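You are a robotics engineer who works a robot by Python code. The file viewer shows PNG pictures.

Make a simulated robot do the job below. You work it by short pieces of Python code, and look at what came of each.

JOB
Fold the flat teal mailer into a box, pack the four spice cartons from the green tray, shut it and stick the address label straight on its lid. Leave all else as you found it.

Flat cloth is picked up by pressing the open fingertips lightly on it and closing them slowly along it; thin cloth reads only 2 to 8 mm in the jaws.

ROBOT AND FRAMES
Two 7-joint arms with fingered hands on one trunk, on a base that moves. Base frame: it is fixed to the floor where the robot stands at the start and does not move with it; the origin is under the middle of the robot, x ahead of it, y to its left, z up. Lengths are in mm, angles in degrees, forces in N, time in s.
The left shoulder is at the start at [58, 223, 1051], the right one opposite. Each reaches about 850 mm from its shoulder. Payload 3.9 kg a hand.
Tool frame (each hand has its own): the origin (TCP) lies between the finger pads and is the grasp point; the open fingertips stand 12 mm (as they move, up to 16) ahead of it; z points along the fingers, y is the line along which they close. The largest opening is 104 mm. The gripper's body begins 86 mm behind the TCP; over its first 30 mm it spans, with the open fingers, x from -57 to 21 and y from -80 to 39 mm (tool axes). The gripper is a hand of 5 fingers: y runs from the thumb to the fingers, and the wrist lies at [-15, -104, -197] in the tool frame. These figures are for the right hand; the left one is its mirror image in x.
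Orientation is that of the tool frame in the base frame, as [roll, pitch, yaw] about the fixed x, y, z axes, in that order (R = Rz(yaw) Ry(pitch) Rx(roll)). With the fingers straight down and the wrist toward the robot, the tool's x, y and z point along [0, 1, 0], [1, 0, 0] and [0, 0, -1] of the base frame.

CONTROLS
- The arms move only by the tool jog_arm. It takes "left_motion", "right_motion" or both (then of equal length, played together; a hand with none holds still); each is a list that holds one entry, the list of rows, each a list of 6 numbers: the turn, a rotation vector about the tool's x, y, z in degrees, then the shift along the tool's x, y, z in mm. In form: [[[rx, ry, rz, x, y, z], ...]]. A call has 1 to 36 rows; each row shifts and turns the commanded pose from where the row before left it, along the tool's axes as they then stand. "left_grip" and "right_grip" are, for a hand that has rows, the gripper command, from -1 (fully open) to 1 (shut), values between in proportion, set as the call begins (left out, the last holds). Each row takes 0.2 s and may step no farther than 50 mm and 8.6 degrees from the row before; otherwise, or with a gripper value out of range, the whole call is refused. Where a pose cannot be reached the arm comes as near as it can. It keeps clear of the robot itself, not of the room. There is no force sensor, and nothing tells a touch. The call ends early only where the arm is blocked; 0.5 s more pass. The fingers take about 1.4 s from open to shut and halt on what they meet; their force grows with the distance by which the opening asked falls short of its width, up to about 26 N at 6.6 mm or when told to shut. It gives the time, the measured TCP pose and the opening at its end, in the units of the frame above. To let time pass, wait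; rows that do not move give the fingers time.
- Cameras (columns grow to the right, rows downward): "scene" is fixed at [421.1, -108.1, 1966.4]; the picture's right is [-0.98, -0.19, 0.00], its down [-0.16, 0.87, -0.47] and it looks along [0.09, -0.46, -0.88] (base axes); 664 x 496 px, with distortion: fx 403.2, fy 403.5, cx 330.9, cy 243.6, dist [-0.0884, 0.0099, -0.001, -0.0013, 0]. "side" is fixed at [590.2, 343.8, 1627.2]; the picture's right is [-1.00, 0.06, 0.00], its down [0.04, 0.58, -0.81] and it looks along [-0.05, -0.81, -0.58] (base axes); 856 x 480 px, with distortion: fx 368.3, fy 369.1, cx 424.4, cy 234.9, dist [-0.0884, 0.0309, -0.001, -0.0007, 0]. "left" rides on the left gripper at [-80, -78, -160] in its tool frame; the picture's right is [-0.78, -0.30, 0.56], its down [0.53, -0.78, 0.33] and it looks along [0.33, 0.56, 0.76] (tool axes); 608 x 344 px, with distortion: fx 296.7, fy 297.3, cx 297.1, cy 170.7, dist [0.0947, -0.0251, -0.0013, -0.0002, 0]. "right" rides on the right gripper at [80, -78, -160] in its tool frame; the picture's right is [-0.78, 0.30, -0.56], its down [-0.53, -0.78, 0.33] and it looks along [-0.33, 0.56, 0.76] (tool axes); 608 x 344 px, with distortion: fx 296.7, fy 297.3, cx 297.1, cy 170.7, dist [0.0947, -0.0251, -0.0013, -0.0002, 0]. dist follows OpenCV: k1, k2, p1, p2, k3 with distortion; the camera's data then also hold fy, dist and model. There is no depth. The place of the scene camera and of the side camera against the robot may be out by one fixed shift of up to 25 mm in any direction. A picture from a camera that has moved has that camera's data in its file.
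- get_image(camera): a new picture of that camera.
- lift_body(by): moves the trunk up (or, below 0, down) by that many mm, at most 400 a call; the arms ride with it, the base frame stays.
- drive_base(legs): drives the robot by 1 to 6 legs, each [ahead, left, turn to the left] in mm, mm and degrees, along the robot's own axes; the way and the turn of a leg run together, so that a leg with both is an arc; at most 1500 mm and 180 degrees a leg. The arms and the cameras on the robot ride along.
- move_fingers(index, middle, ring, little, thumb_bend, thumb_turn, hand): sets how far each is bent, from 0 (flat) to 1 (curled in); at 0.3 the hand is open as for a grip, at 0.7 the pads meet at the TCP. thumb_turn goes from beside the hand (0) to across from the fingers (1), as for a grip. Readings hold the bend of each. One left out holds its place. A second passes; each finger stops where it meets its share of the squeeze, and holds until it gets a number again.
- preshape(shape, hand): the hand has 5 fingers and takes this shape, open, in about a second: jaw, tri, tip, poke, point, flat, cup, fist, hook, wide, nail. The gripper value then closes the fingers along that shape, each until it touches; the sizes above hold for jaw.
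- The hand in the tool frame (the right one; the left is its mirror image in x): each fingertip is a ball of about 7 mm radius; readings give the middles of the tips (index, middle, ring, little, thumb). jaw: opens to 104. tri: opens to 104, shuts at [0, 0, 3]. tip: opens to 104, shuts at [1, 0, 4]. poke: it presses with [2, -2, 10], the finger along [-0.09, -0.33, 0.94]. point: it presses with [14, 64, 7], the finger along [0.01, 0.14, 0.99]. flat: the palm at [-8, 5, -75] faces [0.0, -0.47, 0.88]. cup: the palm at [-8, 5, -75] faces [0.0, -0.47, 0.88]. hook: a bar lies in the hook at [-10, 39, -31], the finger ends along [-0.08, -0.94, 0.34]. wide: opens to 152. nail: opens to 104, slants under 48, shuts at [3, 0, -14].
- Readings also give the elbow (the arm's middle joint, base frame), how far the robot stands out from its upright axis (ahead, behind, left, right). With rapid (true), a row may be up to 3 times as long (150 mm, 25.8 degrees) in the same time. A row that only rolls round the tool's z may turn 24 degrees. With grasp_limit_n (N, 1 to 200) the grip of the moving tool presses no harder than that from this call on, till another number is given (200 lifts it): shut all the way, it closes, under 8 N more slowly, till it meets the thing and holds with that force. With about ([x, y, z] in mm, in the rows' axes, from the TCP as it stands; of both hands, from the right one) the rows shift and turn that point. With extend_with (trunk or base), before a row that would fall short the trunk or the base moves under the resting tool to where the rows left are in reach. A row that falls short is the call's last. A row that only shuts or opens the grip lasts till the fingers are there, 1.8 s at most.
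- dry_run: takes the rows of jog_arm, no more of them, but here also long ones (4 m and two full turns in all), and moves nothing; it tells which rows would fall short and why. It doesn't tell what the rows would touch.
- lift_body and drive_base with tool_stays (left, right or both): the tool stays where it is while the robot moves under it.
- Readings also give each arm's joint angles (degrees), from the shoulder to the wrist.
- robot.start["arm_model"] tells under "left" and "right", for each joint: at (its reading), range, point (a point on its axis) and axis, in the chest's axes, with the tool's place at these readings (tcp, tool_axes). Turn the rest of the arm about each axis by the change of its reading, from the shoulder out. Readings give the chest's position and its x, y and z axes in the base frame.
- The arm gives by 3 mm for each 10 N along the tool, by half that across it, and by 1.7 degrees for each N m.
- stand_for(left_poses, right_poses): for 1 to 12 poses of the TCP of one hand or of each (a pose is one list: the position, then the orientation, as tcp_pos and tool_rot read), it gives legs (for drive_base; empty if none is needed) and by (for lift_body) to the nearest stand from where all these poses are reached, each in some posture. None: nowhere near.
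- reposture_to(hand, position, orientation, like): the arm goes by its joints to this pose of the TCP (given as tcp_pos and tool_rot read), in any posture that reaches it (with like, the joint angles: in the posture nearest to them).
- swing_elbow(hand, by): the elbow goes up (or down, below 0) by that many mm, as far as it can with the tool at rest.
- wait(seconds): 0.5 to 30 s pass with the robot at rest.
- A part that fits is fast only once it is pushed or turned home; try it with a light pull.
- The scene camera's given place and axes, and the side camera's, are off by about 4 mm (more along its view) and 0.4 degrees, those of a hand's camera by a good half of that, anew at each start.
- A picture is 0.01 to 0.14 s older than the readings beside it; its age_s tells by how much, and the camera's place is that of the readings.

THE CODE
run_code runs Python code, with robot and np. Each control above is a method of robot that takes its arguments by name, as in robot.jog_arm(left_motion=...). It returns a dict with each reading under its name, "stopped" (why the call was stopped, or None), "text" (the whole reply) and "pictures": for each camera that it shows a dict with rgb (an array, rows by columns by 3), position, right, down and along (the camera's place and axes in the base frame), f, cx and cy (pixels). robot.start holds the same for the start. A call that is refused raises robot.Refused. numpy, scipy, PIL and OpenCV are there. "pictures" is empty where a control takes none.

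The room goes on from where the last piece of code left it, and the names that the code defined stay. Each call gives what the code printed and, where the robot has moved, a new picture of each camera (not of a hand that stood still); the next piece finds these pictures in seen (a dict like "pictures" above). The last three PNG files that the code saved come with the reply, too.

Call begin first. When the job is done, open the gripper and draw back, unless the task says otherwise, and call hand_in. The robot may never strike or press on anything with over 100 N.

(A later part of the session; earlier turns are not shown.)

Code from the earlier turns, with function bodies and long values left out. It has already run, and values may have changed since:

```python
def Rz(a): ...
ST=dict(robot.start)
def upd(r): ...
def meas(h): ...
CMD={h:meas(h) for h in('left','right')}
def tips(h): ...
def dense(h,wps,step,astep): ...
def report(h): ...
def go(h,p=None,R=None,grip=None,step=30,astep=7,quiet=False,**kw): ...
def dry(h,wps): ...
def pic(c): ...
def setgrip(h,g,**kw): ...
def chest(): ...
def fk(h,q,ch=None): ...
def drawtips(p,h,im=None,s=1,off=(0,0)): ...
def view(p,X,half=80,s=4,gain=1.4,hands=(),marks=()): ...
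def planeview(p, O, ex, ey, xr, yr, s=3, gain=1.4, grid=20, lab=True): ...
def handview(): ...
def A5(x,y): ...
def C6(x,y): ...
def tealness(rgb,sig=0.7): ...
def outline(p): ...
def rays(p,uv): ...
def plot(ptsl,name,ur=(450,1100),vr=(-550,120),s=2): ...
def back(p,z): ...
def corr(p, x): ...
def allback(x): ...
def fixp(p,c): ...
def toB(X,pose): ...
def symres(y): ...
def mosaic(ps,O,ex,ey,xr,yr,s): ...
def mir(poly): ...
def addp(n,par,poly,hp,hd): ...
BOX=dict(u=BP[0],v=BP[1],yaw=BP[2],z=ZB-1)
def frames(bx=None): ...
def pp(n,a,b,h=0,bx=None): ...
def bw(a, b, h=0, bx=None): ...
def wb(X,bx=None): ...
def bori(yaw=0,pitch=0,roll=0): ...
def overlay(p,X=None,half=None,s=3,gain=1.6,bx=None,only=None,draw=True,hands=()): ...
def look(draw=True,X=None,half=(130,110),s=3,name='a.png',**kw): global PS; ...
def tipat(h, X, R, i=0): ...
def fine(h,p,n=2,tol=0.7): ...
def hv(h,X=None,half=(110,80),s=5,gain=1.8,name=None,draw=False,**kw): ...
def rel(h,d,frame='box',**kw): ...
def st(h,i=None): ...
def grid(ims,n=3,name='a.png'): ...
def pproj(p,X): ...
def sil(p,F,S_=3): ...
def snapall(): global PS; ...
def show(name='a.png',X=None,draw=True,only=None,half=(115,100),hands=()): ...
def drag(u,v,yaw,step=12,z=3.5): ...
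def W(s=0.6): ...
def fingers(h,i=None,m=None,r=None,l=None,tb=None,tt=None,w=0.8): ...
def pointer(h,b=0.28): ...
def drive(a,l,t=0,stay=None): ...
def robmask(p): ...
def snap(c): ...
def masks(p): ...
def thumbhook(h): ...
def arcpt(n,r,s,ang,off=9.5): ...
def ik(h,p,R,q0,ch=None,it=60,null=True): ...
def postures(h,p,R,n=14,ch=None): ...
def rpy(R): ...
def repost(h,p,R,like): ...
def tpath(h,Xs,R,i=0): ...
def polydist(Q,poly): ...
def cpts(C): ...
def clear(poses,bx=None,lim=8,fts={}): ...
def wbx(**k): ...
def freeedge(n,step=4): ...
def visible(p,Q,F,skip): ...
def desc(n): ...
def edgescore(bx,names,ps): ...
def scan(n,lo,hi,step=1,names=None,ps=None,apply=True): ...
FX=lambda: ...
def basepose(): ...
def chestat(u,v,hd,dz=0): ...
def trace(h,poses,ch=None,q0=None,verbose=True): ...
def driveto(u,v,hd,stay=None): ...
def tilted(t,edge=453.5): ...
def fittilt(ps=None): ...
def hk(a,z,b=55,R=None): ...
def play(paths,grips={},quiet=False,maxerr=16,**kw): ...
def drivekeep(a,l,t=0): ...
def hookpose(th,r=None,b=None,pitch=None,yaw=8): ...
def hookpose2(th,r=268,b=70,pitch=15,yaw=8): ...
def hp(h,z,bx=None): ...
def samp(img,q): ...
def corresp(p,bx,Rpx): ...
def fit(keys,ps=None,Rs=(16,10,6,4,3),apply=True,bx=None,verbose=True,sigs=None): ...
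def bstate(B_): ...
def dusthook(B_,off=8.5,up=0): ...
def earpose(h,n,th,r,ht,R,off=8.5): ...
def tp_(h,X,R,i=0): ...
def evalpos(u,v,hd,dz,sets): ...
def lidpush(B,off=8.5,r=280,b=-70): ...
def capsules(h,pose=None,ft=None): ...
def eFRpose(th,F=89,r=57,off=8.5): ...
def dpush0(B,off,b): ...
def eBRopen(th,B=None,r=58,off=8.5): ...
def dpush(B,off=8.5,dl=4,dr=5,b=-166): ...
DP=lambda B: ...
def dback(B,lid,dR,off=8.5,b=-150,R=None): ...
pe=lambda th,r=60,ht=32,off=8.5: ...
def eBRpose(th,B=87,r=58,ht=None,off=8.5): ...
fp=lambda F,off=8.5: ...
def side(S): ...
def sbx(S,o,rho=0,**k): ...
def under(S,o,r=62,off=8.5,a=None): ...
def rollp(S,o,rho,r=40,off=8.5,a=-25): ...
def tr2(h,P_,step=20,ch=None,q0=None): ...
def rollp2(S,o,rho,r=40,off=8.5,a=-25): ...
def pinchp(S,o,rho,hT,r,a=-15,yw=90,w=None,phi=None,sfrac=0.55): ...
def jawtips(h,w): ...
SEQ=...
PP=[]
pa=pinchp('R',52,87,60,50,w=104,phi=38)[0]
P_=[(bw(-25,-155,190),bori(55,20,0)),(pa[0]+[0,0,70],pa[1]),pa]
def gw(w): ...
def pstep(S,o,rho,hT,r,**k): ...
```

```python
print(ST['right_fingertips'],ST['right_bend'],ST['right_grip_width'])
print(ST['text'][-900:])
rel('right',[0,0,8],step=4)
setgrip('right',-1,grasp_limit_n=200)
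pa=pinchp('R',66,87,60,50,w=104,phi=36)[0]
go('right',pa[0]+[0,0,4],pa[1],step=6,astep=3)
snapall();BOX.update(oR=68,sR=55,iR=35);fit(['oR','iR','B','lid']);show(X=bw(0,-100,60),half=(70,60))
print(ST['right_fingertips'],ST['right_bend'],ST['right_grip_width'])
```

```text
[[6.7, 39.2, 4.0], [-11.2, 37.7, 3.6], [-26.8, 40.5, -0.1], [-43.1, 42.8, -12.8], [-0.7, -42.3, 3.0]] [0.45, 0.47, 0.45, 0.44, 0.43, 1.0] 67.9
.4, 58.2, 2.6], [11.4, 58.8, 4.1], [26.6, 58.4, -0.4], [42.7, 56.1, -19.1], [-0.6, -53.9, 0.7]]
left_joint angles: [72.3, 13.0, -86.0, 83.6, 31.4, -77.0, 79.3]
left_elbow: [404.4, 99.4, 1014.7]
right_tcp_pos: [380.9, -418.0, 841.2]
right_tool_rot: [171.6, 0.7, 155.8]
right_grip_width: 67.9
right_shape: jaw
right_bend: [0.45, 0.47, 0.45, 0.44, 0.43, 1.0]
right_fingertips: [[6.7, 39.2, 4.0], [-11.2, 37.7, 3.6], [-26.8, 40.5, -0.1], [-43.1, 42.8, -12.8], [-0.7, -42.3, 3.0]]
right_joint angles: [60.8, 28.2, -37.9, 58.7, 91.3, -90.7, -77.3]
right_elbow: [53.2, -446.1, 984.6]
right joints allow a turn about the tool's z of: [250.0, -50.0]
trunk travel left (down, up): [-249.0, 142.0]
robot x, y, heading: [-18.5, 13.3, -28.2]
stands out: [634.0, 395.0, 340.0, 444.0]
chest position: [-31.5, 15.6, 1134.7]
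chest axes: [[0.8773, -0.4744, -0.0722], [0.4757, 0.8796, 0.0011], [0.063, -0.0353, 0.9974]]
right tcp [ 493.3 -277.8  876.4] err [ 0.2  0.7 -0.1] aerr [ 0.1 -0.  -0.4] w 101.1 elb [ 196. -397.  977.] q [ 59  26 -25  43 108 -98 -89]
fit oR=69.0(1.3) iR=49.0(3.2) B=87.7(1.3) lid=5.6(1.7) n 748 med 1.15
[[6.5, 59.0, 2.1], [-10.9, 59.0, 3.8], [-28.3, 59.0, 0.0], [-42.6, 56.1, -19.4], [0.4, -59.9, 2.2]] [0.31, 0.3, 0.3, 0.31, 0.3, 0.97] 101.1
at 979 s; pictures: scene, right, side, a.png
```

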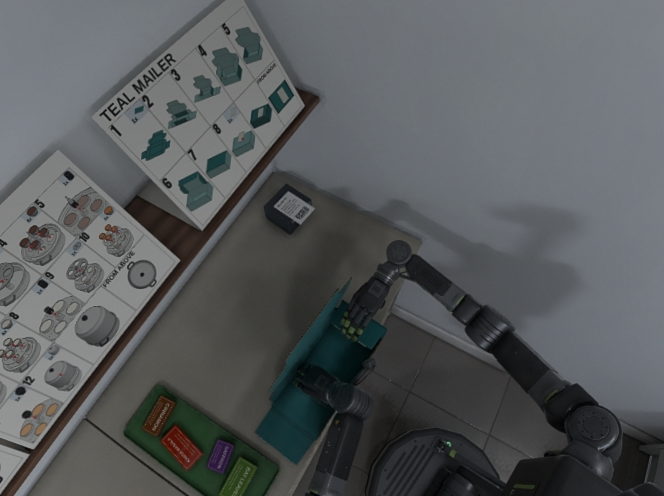

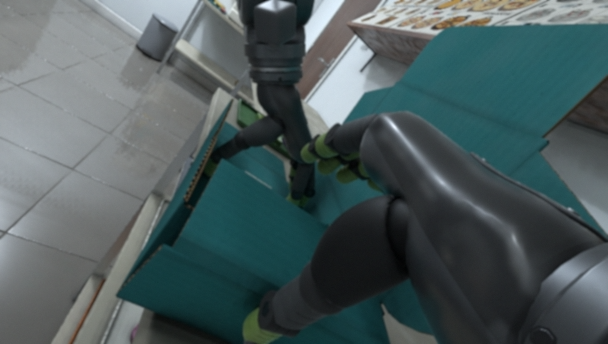

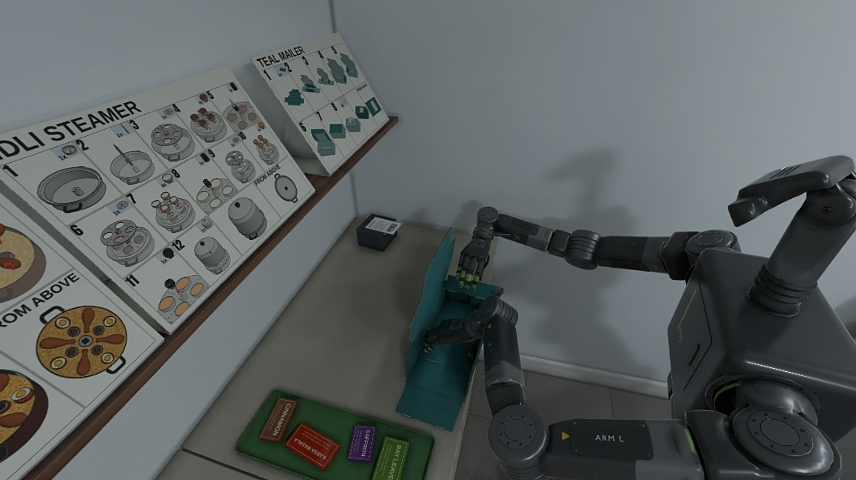

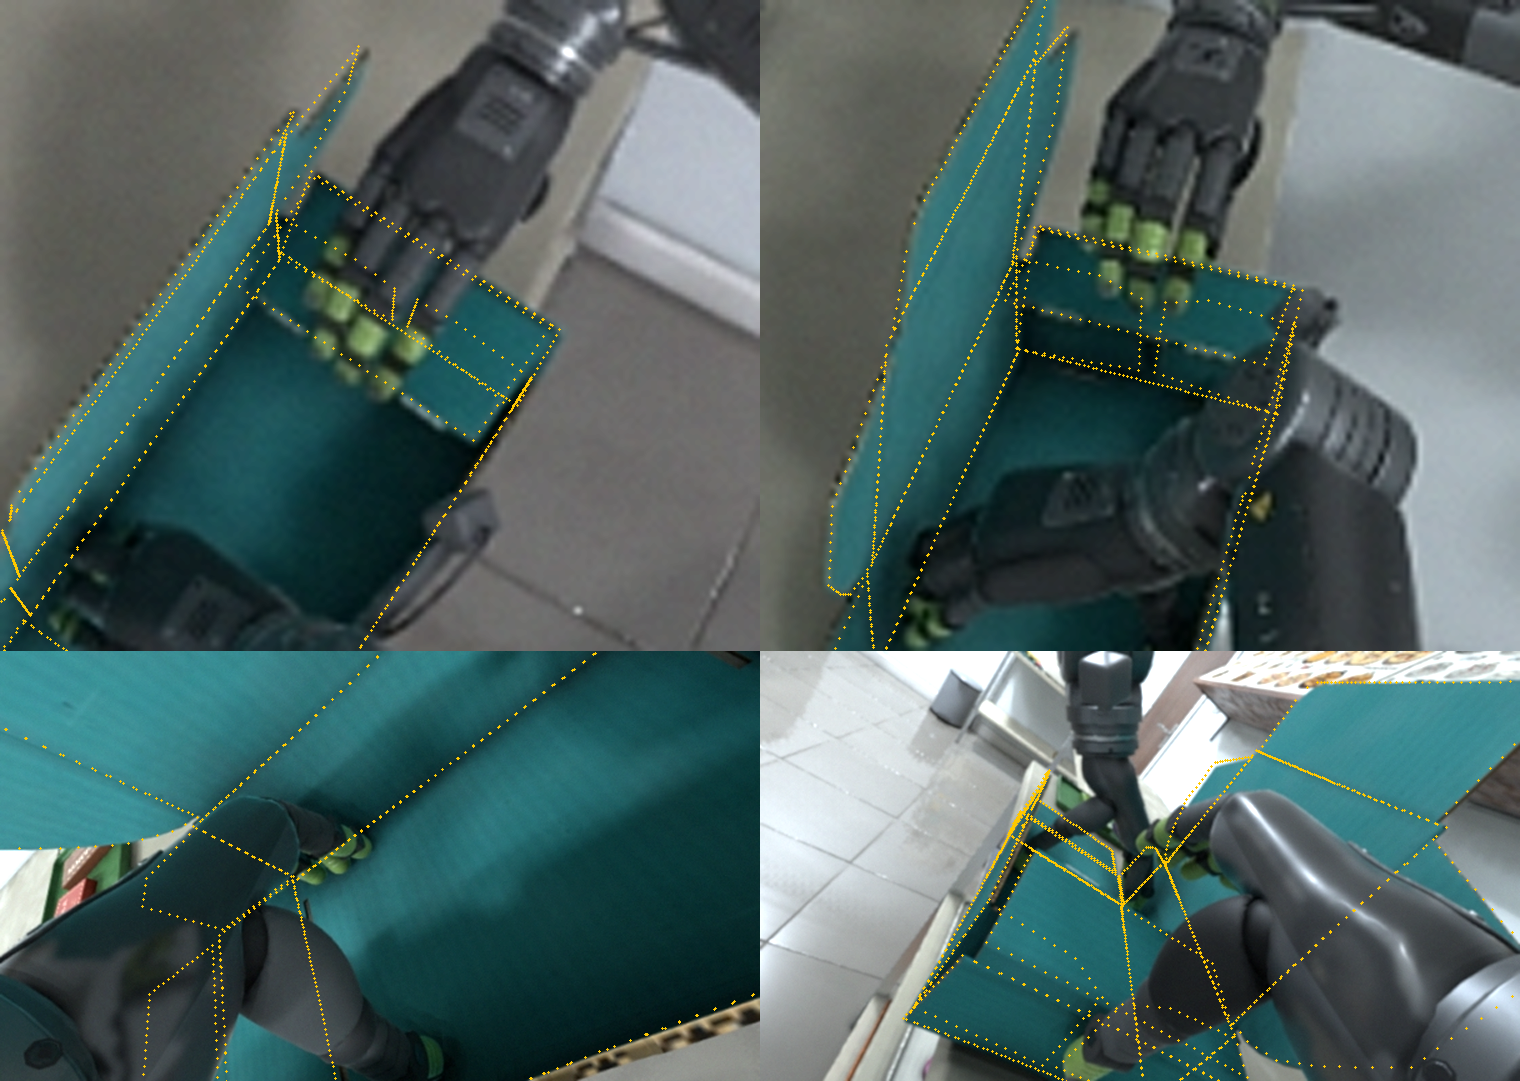

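```python
p,R=CMD['right'];go('right',p-R[:,2]*45,R,quiet=True)
fingers('right',.36,.36,.36,.36,0.6,1.0);print(ST['right_fingertips'],ST['right_bend'])
def pinch2(S,o,rho,hT,r,a=-15,phi=None,toff=8.5,sfrac=0.58):
    h,sg=side(S);s=min(90,rho*sfrac);bx=wbx(**{'o'+S:o,'s'+S:s,'i'+S:rho-s})
    T=wb(pp('o'+S,0,sg*(121+hT),-toff,bx));P=wb(pp('i'+S,0,sg*(205+r),-8.5,bx))
    d=P-T;ph=np.degrees(np.arctan2(d[2],-sg*d[1])) if phi is None else phi
    R=bori(-sg*90,ph,0);tt=np.array(THT[h])
    y=tt[1]+np.hypot(d[1],d[2])
    return (bw(a,T[1],T[2])-R@tt,R),0.3+(59-y)/129.,bx,ph
THT={'right':np.array(ST['right_fingertips'][4])}
for o,rho,hT,r in [(69,104,60,45),(88,104,60,45),(88,120,54,45),(88,135,46,46),(89,150,38,47),(89,165,31,48),(90,180,28,48)]:
    po,bd,b,ph=pinch2('R',o,rho,hT,r);print(o,rho,round(bd,2),round(ph),wb(po[0]).round(0))
pa=pinch2('R',69,104,60,45,toff=15,phi=38)[0]
P_=[(pa[0]-pa[1][:,2]*40,pa[1]),pa]
print([clear({'right':p},BOX,8) for p in dense('right',P_,10,8)],tr2('right',P_))
```

```text
[[5.6, 50.8, 4.1], [-11.5, 51.6, 4.3], [-28.3, 52.1, 0.8], [-42.3, 50.3, -15.1], [-0.2, -22.6, 2.7]] [0.36, 0.36, 0.36, 0.38, 0.48, 1.0]
69 104 0.44 37 [ -15. -134.   67.]
88 104 0.44 18 [ -15. -111.   68.]
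88 120 0.47 12 [ -15. -110.   59.]
88 135 0.51 8 [ -15. -109.   50.]
89 150 0.57 4 [ -15. -108.   41.]
89 165 0.65 3 [ -15. -108.   33.]
90 180 0.74 1 [ -15. -107.   30.]
['', '', '', '', '', '', '', 'r.th-oR:5 r.th-sR:6', 'r.th-oR:2 r.f0-iR:1 r.f2-iR:5 r.f1-iR:2'] end [  66.   24.  -27.   21.  107. -105. -104.] minm 7 maxdq 9 err 0 elbv -413..-389
at 983 s; pictures: scene, right, side
```

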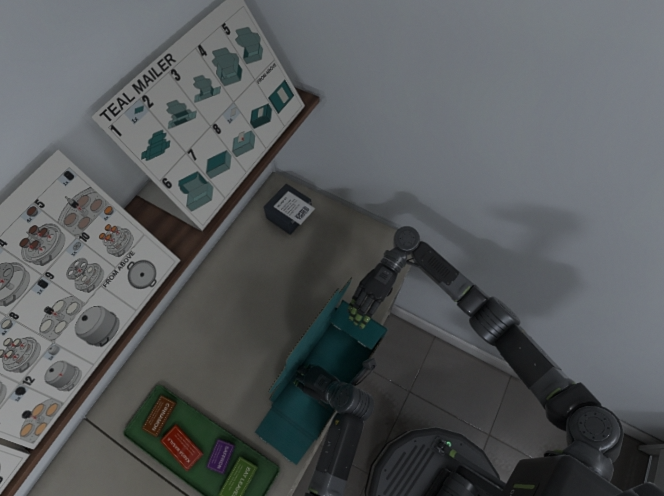

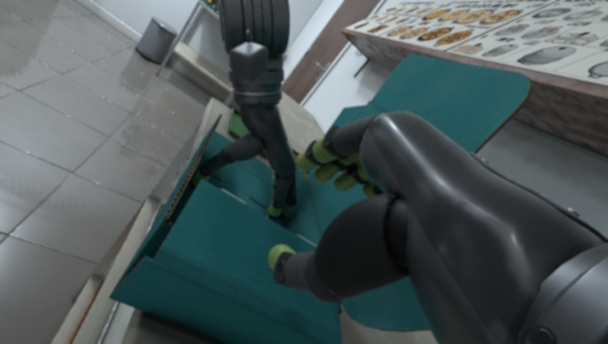

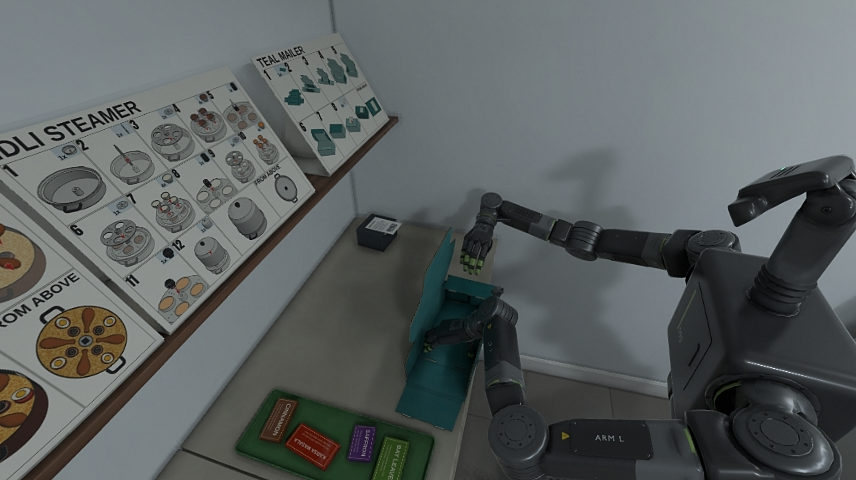

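```python
play({'right':dense('right',P_[:1],12,4)},quiet=True);go('right',*pa,step=6,quiet=True)
play({'right':[pinch2('R',o,104,60,45,phi=np.interp(o,[69,89],[38,21]),toff=t)[0] for o,t in [(69,11),(70,8.5)]+[(o,8.5) for o in np.arange(73,89.1,2)]]})
def pst(S,o,rho,hT,r,**k):
    h,sg=side(S);po,bd,b,ph=pinch2(S,o,rho,hT,r,**k)
    fingers(h,bd,bd,bd,bd,w=0);go(h,*po,step=3,astep=2,quiet=True)
    t=tips(h);print(rho,'bend',round(bd,2),ST[h+'_bend'],'thumb',wb(t[4]).round(0),'mid',wb(t[1]).round(0),'err',(meas(h)[0]-CMD[h][0]).round(1))
pst('R',89,106,60,45);pst('R',89,120,54,45)
snapall();BOX.update(oR=89,sR=70,iR=50);fit(['oR','iR']);show(X=bw(0,-100,60),half=(70,60))
```

```text
right tcp [ 492.6 -282.9  855.6] err [ 0.1 -0.1  1.2] aerr [ 0.1 -0.3  0. ] w 60.1 elb [ 191. -411.  979.] q [ 60  29 -34  52 102 -93 -84]
106 bend 0.45 [0.44, 0.44, 0.44, 0.43, 0.53, 1.0] thumb [ -16. -132.   59.] mid [ -4. -68.  74.] err [ 0.8  0.8 -0.6]
120 bend 0.47 [0.47, 0.47, 0.47, 0.43, 0.5, 1.0] thumb [ -16. -133.   54.] mid [ -2. -71.  62.] err [1.7 0.7 0. ]
fit oR=85.9(1.5) iR=48.6(1.4) n 649 med 1.16
at 997 s; pictures: scene, right, side, a.png
```

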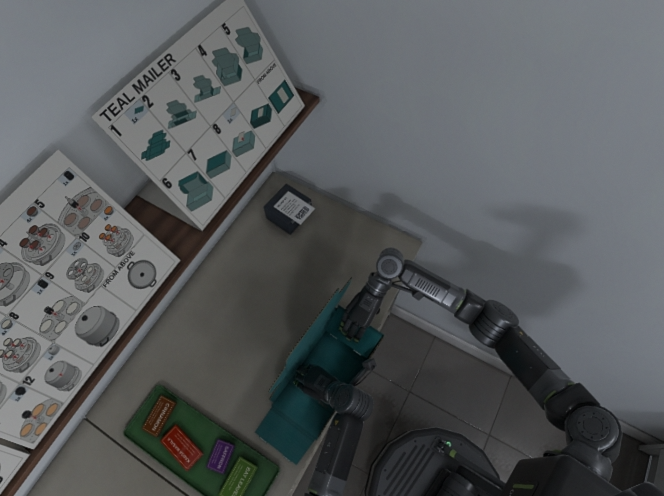

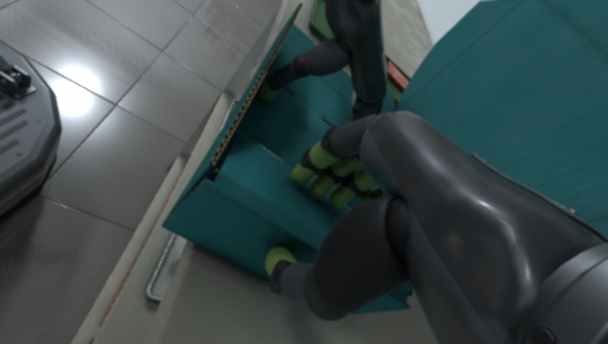

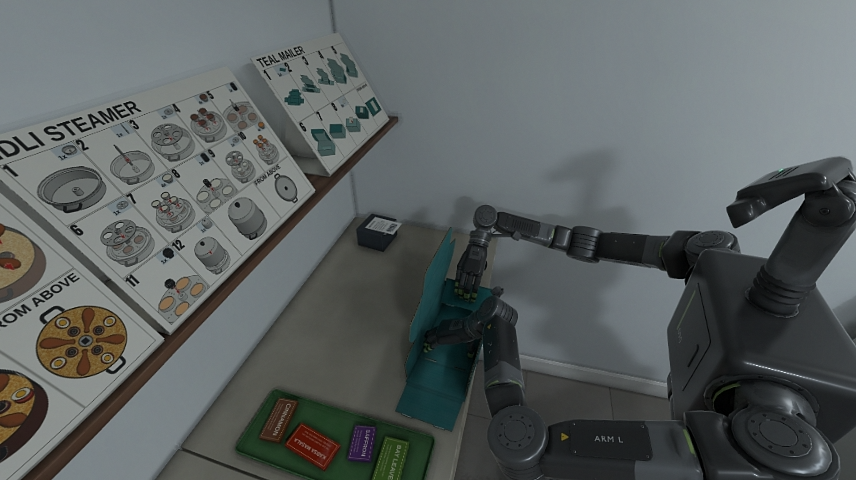

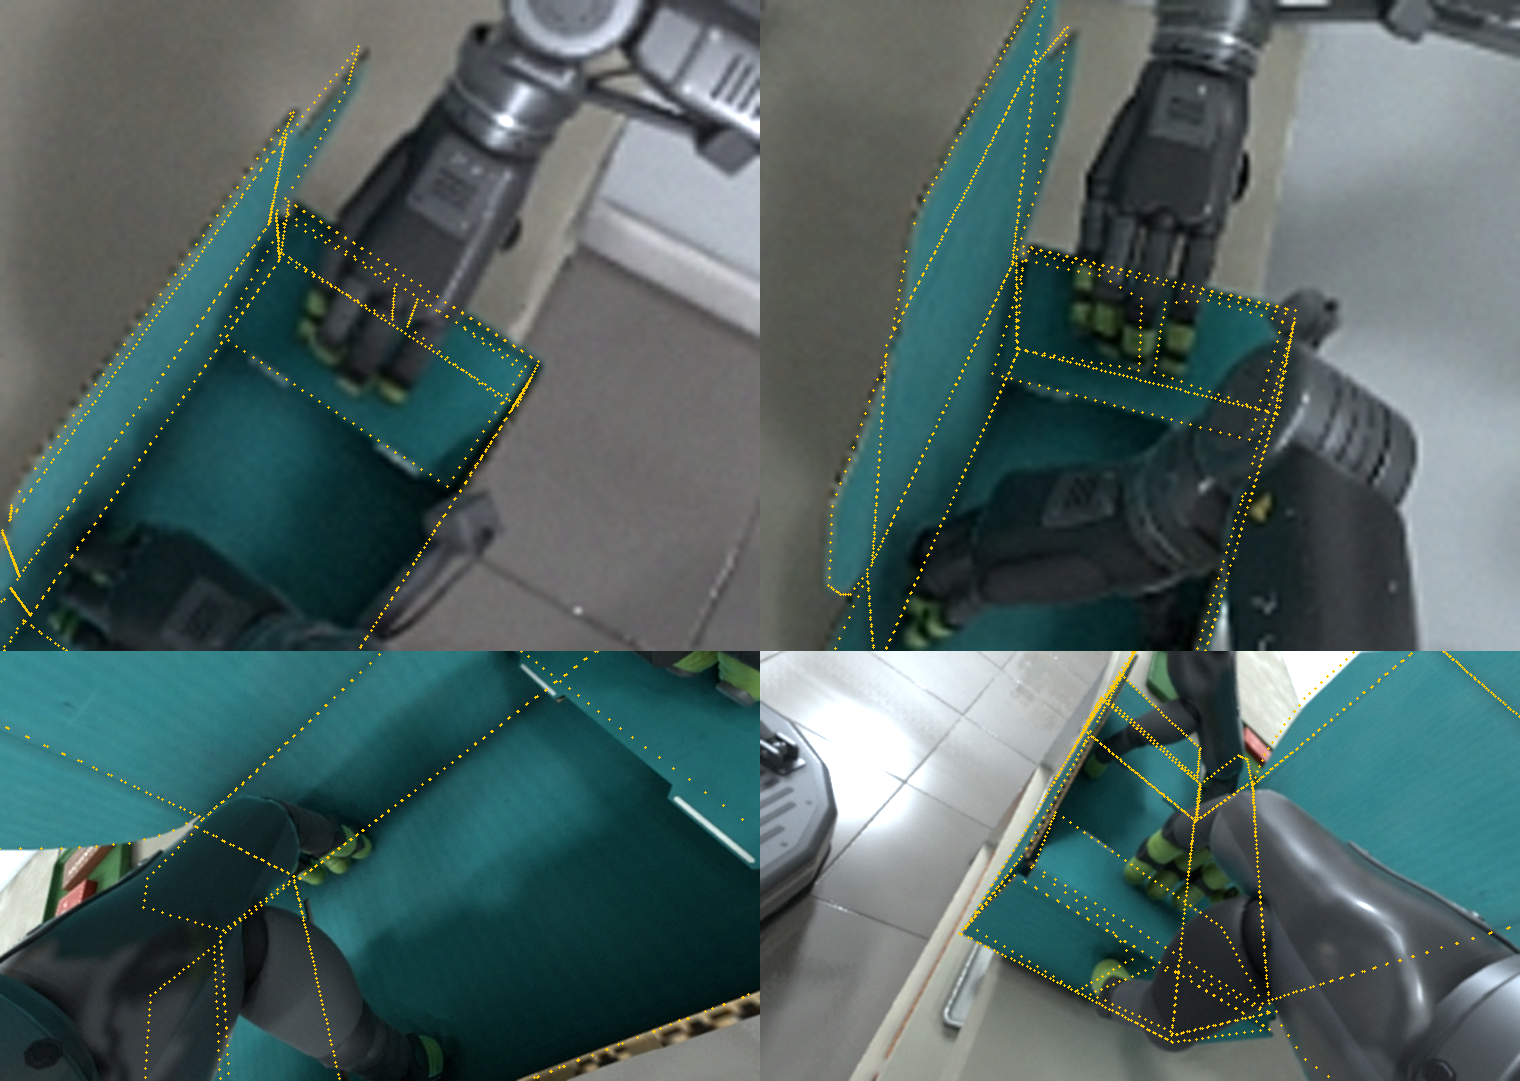

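```python
pst('R',90,130,49,45,toff=6.5);pst('R',90,140,44,46,toff=6.5);pst('R',90,150,38,47,toff=6.5)
snapall();BOX.update(oR=89,sR=85,iR=65);fit(['oR','iR','B','lid']);show(X=bw(0,-100,60),half=(70,60))
```

```text
130 bend 0.51 [0.51, 0.52, 0.51, 0.43, 0.5, 1.0] thumb [ -16. -132.   50.] mid [ -2. -76.  52.] err [ 1.3 -1.2  0.5]
140 bend 0.54 [0.52, 0.53, 0.54, 0.54, 0.5, 1.0] thumb [ -17. -131.   45.] mid [ -3. -77.  46.] err [ 0.6 -0.6  0.4]
150 bend 0.58 [0.58, 0.6, 0.58, 0.58, 0.5, 1.0] thumb [ -16. -131.   39.] mid [ -3. -85.  38.] err [ 1.2 -0.6  0.2]
fit oR=89.1(1.4) iR=61.5(2.0) B=88.1(1.1) lid=5.2(1.5) n 623 med 1.14
at 1007 s; pictures: scene, right, side, a.png
```

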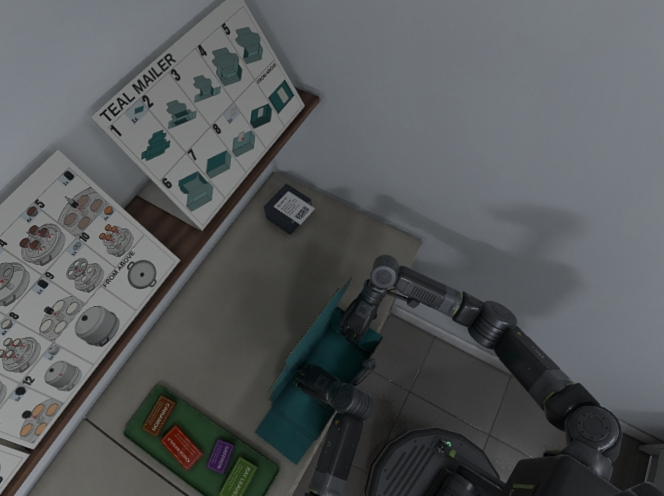

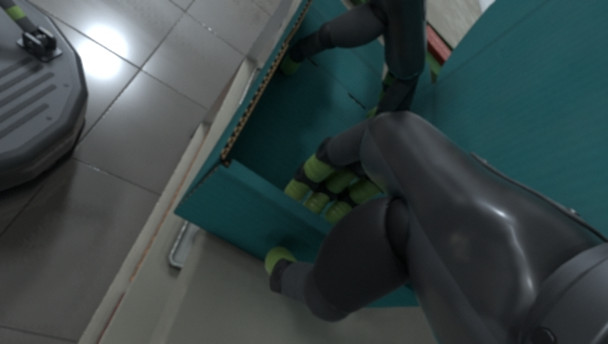

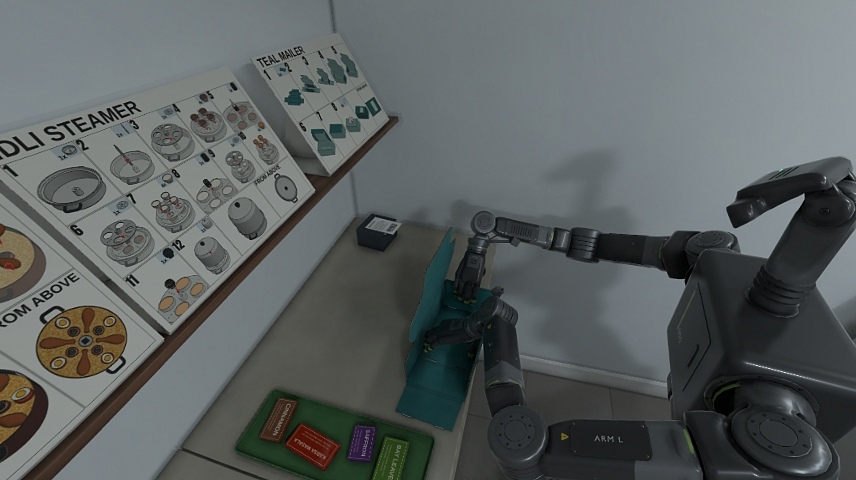

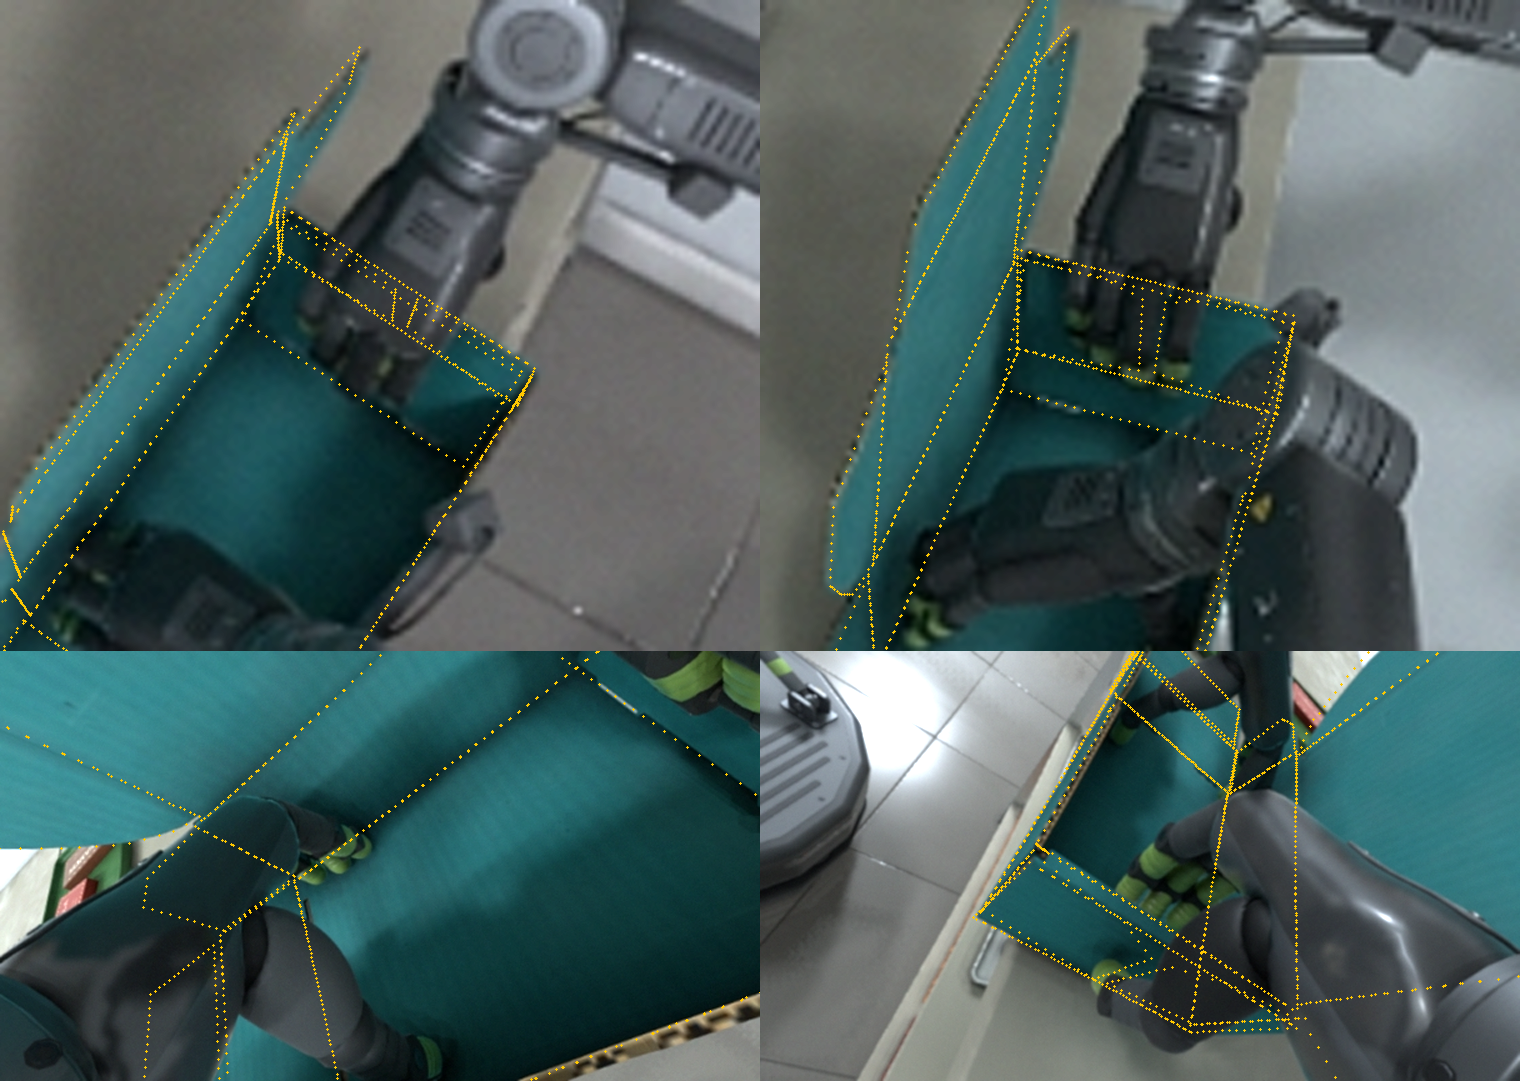

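```python
pst('R',90,160,33,48,toff=6.5);pst('R',90,170,30,48,toff=6.5);pst('R',90,180,29,48,toff=6.5)
snapall();BOX.update(oR=90,sR=90,iR=88);show(X=bw(0,-100,40),half=(60,50),draw=False)
print(ST['right_fingertips'],ST['right_grip_width'])
```

```text
160 bend 0.63 [0.63, 0.63, 0.63, 0.63, 0.5, 1.0] thumb [ -16. -131.   33.] mid [ -3. -89.  31.] err [ 1.  -0.2 -0.2]
170 bend 0.69 [0.68, 0.66, 0.66, 0.69, 0.58, 1.0] thumb [ -11. -126.   35.] mid [ -4. -91.  29.] err [0.9 4.4 3.1]
180 bend 0.76 [0.71, 0.71, 0.72, 0.75, 0.58, 1.0] thumb [ -11. -127.   34.] mid [ -4. -93.  32.] err [1.6 5.2 4.4]
[[4.7, 6.0, 3.3], [-9.9, 6.2, 2.6], [-24.0, 2.3, -3.9], [-38.0, -1.5, -18.7], [-2.7, -27.7, 0.0]] 20.1
at 1017 s; pictures: scene, right, side, a.png
```

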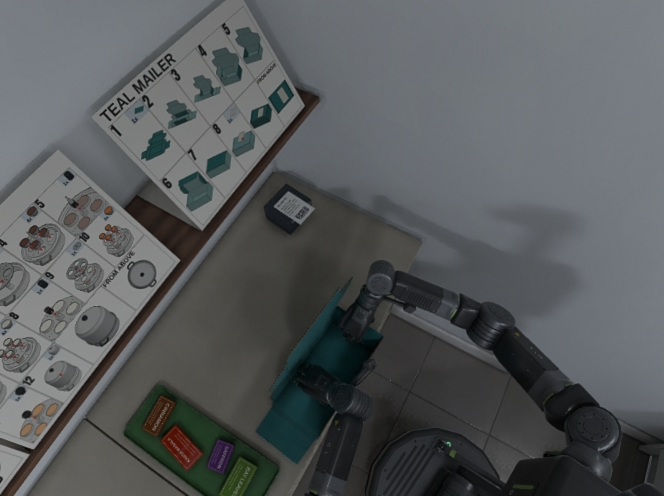

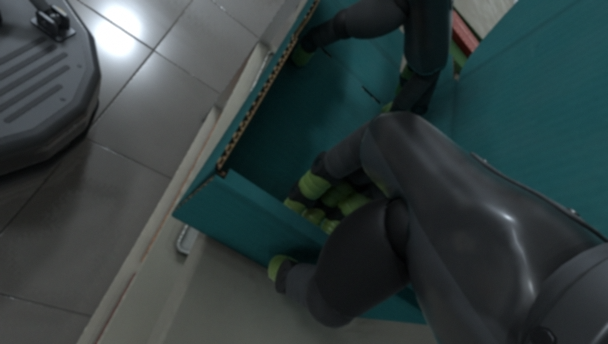

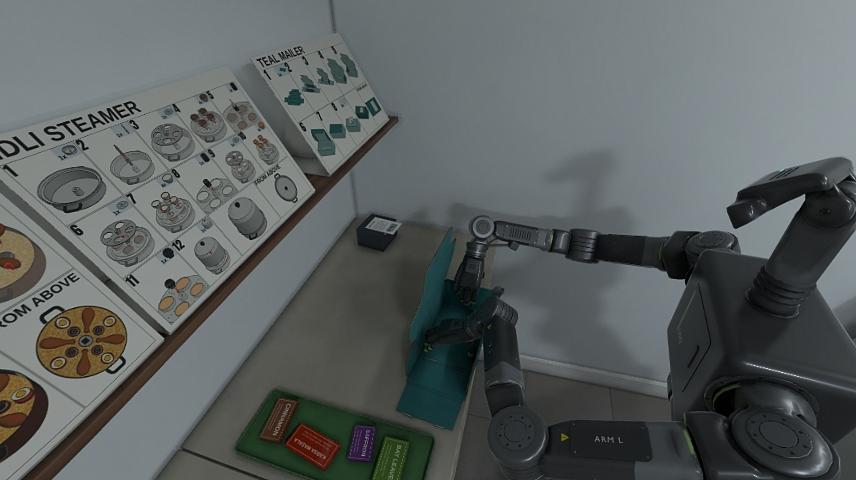

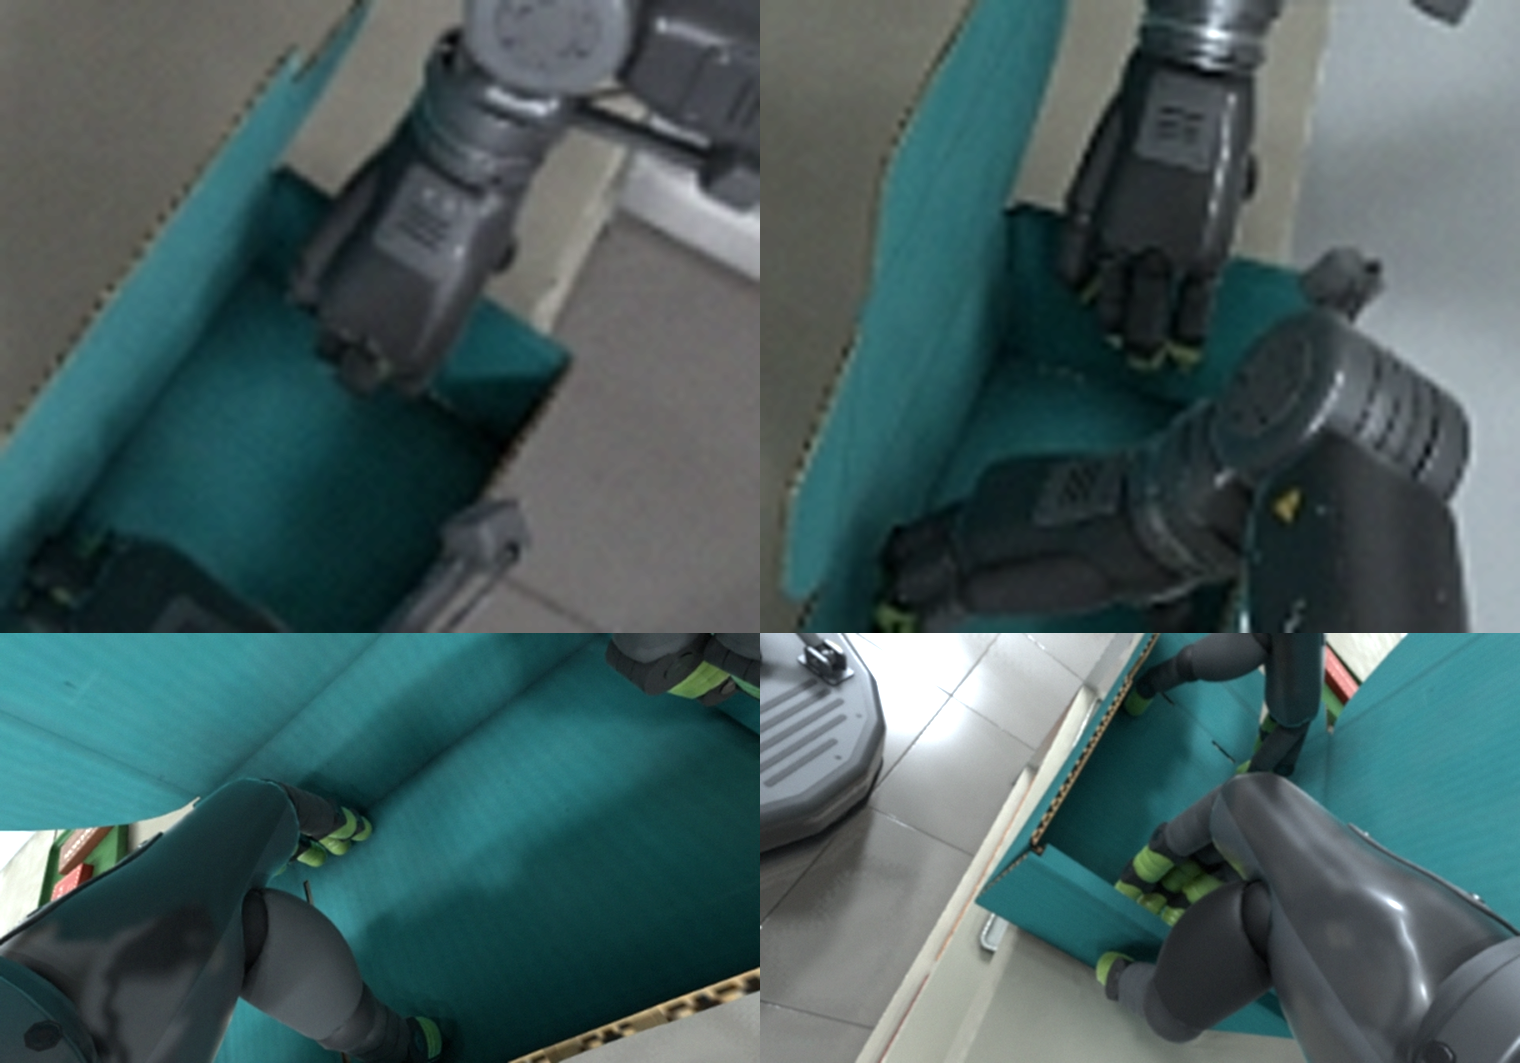

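```python
def stt(h='right'):
    t=tips(h);print(ST[h+'_grip_width'],'thumb',wb(t[4]).round(1),'idx',wb(t[0]).round(1),'mid',wb(t[1]).round(1),'ring',wb(t[2]).round(1),'err',(Rz(-BOX['yaw'])@(meas(h)[0]-CMD[h][0])).round(1),ST[h+'_bend'])
stt()
rel('right',[0,2,5],step=2);stt()
p,R=CMD['right'];T=p+R@THT['right'];R2=bori(90,7,0)
go('right',T-R2@THT['right']+[0,0,1],R2,astep=2,quiet=True);stt()
fingers('right',.8,.8,.8,.75,w=0.5);stt();report('left')
snapall();show(X=bw(0,-100,40),half=(60,50),draw=False)
```

```text
20.1 thumb [ -11.2 -127.2   34.4] idx [-18.8 -93.6  30.7] mid [ -4.2 -93.2  31.5] ring [  9.8 -96.9  38.2] err [1.1 5.4 4.4] [0.71, 0.71, 0.72, 0.75, 0.58, 1.0]
19.5 thumb [ -13.1 -127.5   34.5] idx [-19.1 -93.5  32.3] mid [ -4.4 -93.7  32.9] ring [  9.7 -97.   38.3] err [ 0.9  3.3 -0.4] [0.71, 0.71, 0.72, 0.75, 0.58, 1.0]
18.0 thumb [ -13.9 -128.2   33.3] idx [-21.6 -96.4  36.9] mid [ -5. -97.  38.] ring [  9.  -99.2  41.4] err [-0.1  2.1 -2.1] [0.72, 0.72, 0.72, 0.75, 0.58, 1.0]
13.8 thumb [ -12.3 -127.5   33.3] idx [ -20.1 -101.2   40.3] mid [ -6.8 -99.8  40.9] ring [   9.  -101.2   45.1] err [ 0.7  4.4 -1.7] [0.74, 0.74, 0.74, 0.75, 0.58, 1.0]
left tcp [ 524.2 -106.9  792.7] err [ 0.9 -3.4  9.3] aerr [-1.  -1.4 -0.7] w 92.0 elb [ 354.  223. 1008.] q [ 72  13 -86  84  31 -77  79]
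at 1024 s; pictures: scene, right, side, a.png
```

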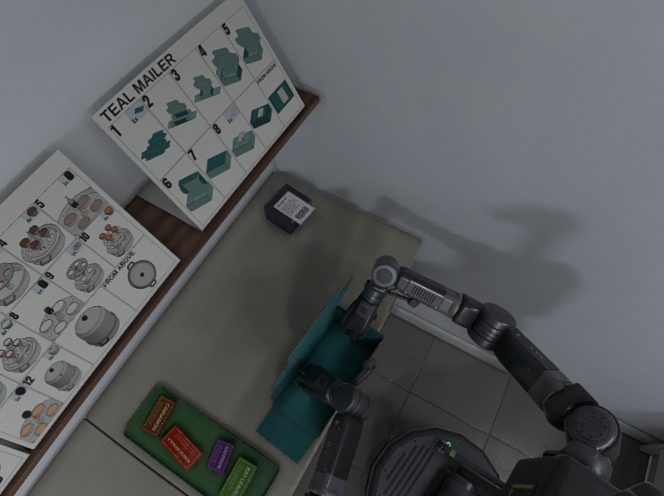

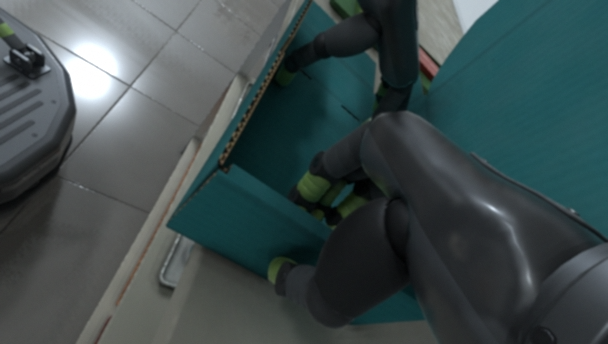

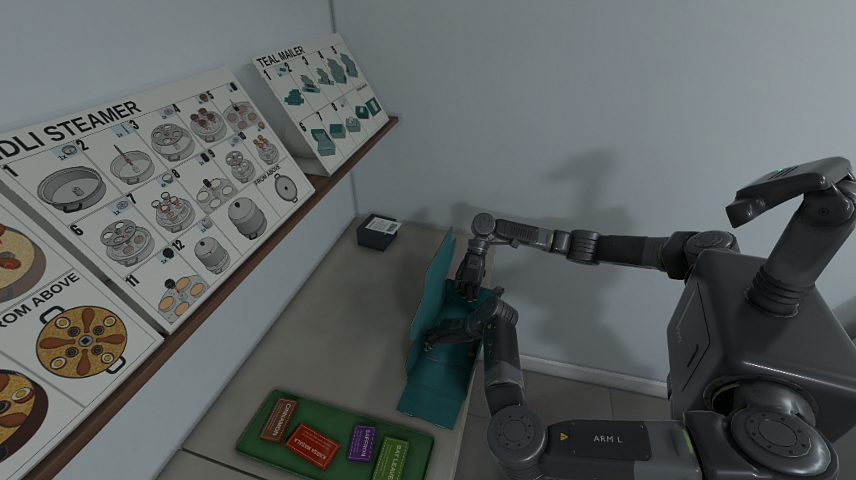

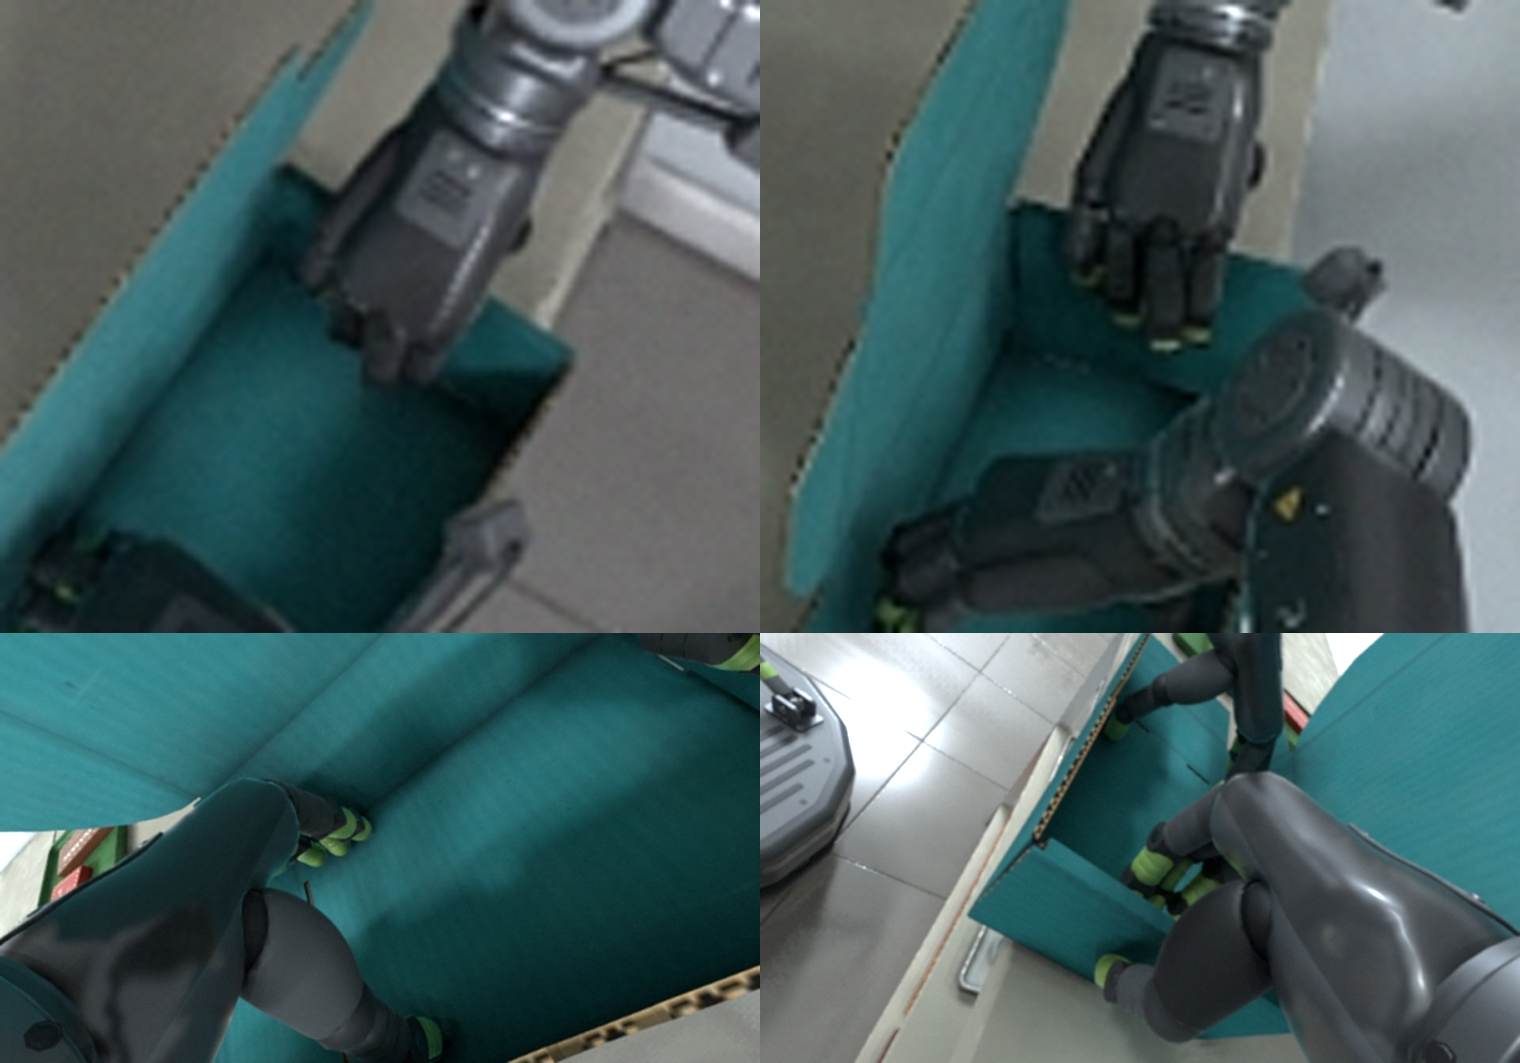

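```python
fingers('right',.88,.88,.88,.8,0.72,1.0,w=0.5);stt()
fingers('right',.88,.88,.88,.8,0.75,1.0,w=0.5);stt();print(ST['right_fingertips'])
snapall();show(X=bw(0,-100,40),half=(60,50),draw=False)
```

```text
16.7 thumb [ -10.9 -132.1   30. ] idx [ -21.2 -104.9   45.4] mid [  -5.8 -105.1   46.8] ring [   9.1 -108.    47.5] err [-1.1  3.7  0.4] [0.76, 0.76, 0.76, 0.79, 0.7, 1.0]
14.3 thumb [ -10.9 -130.9   30.5] idx [ -21.1 -107.6   45.5] mid [  -5.9 -108.9   45.7] ring [   9.3 -108.2   48.4] err [-0.8  2.4 -0.5] [0.77, 0.77, 0.76, 0.8, 0.7, 1.0]
[[5.2, -5.7, -7.8], [-9.9, -7.3, -8.1], [-25.2, -6.6, -10.7], [-33.9, -8.6, -27.0], [-4.4, -30.7, 4.6]]
at 1030 s; pictures: scene, side, a.png
```

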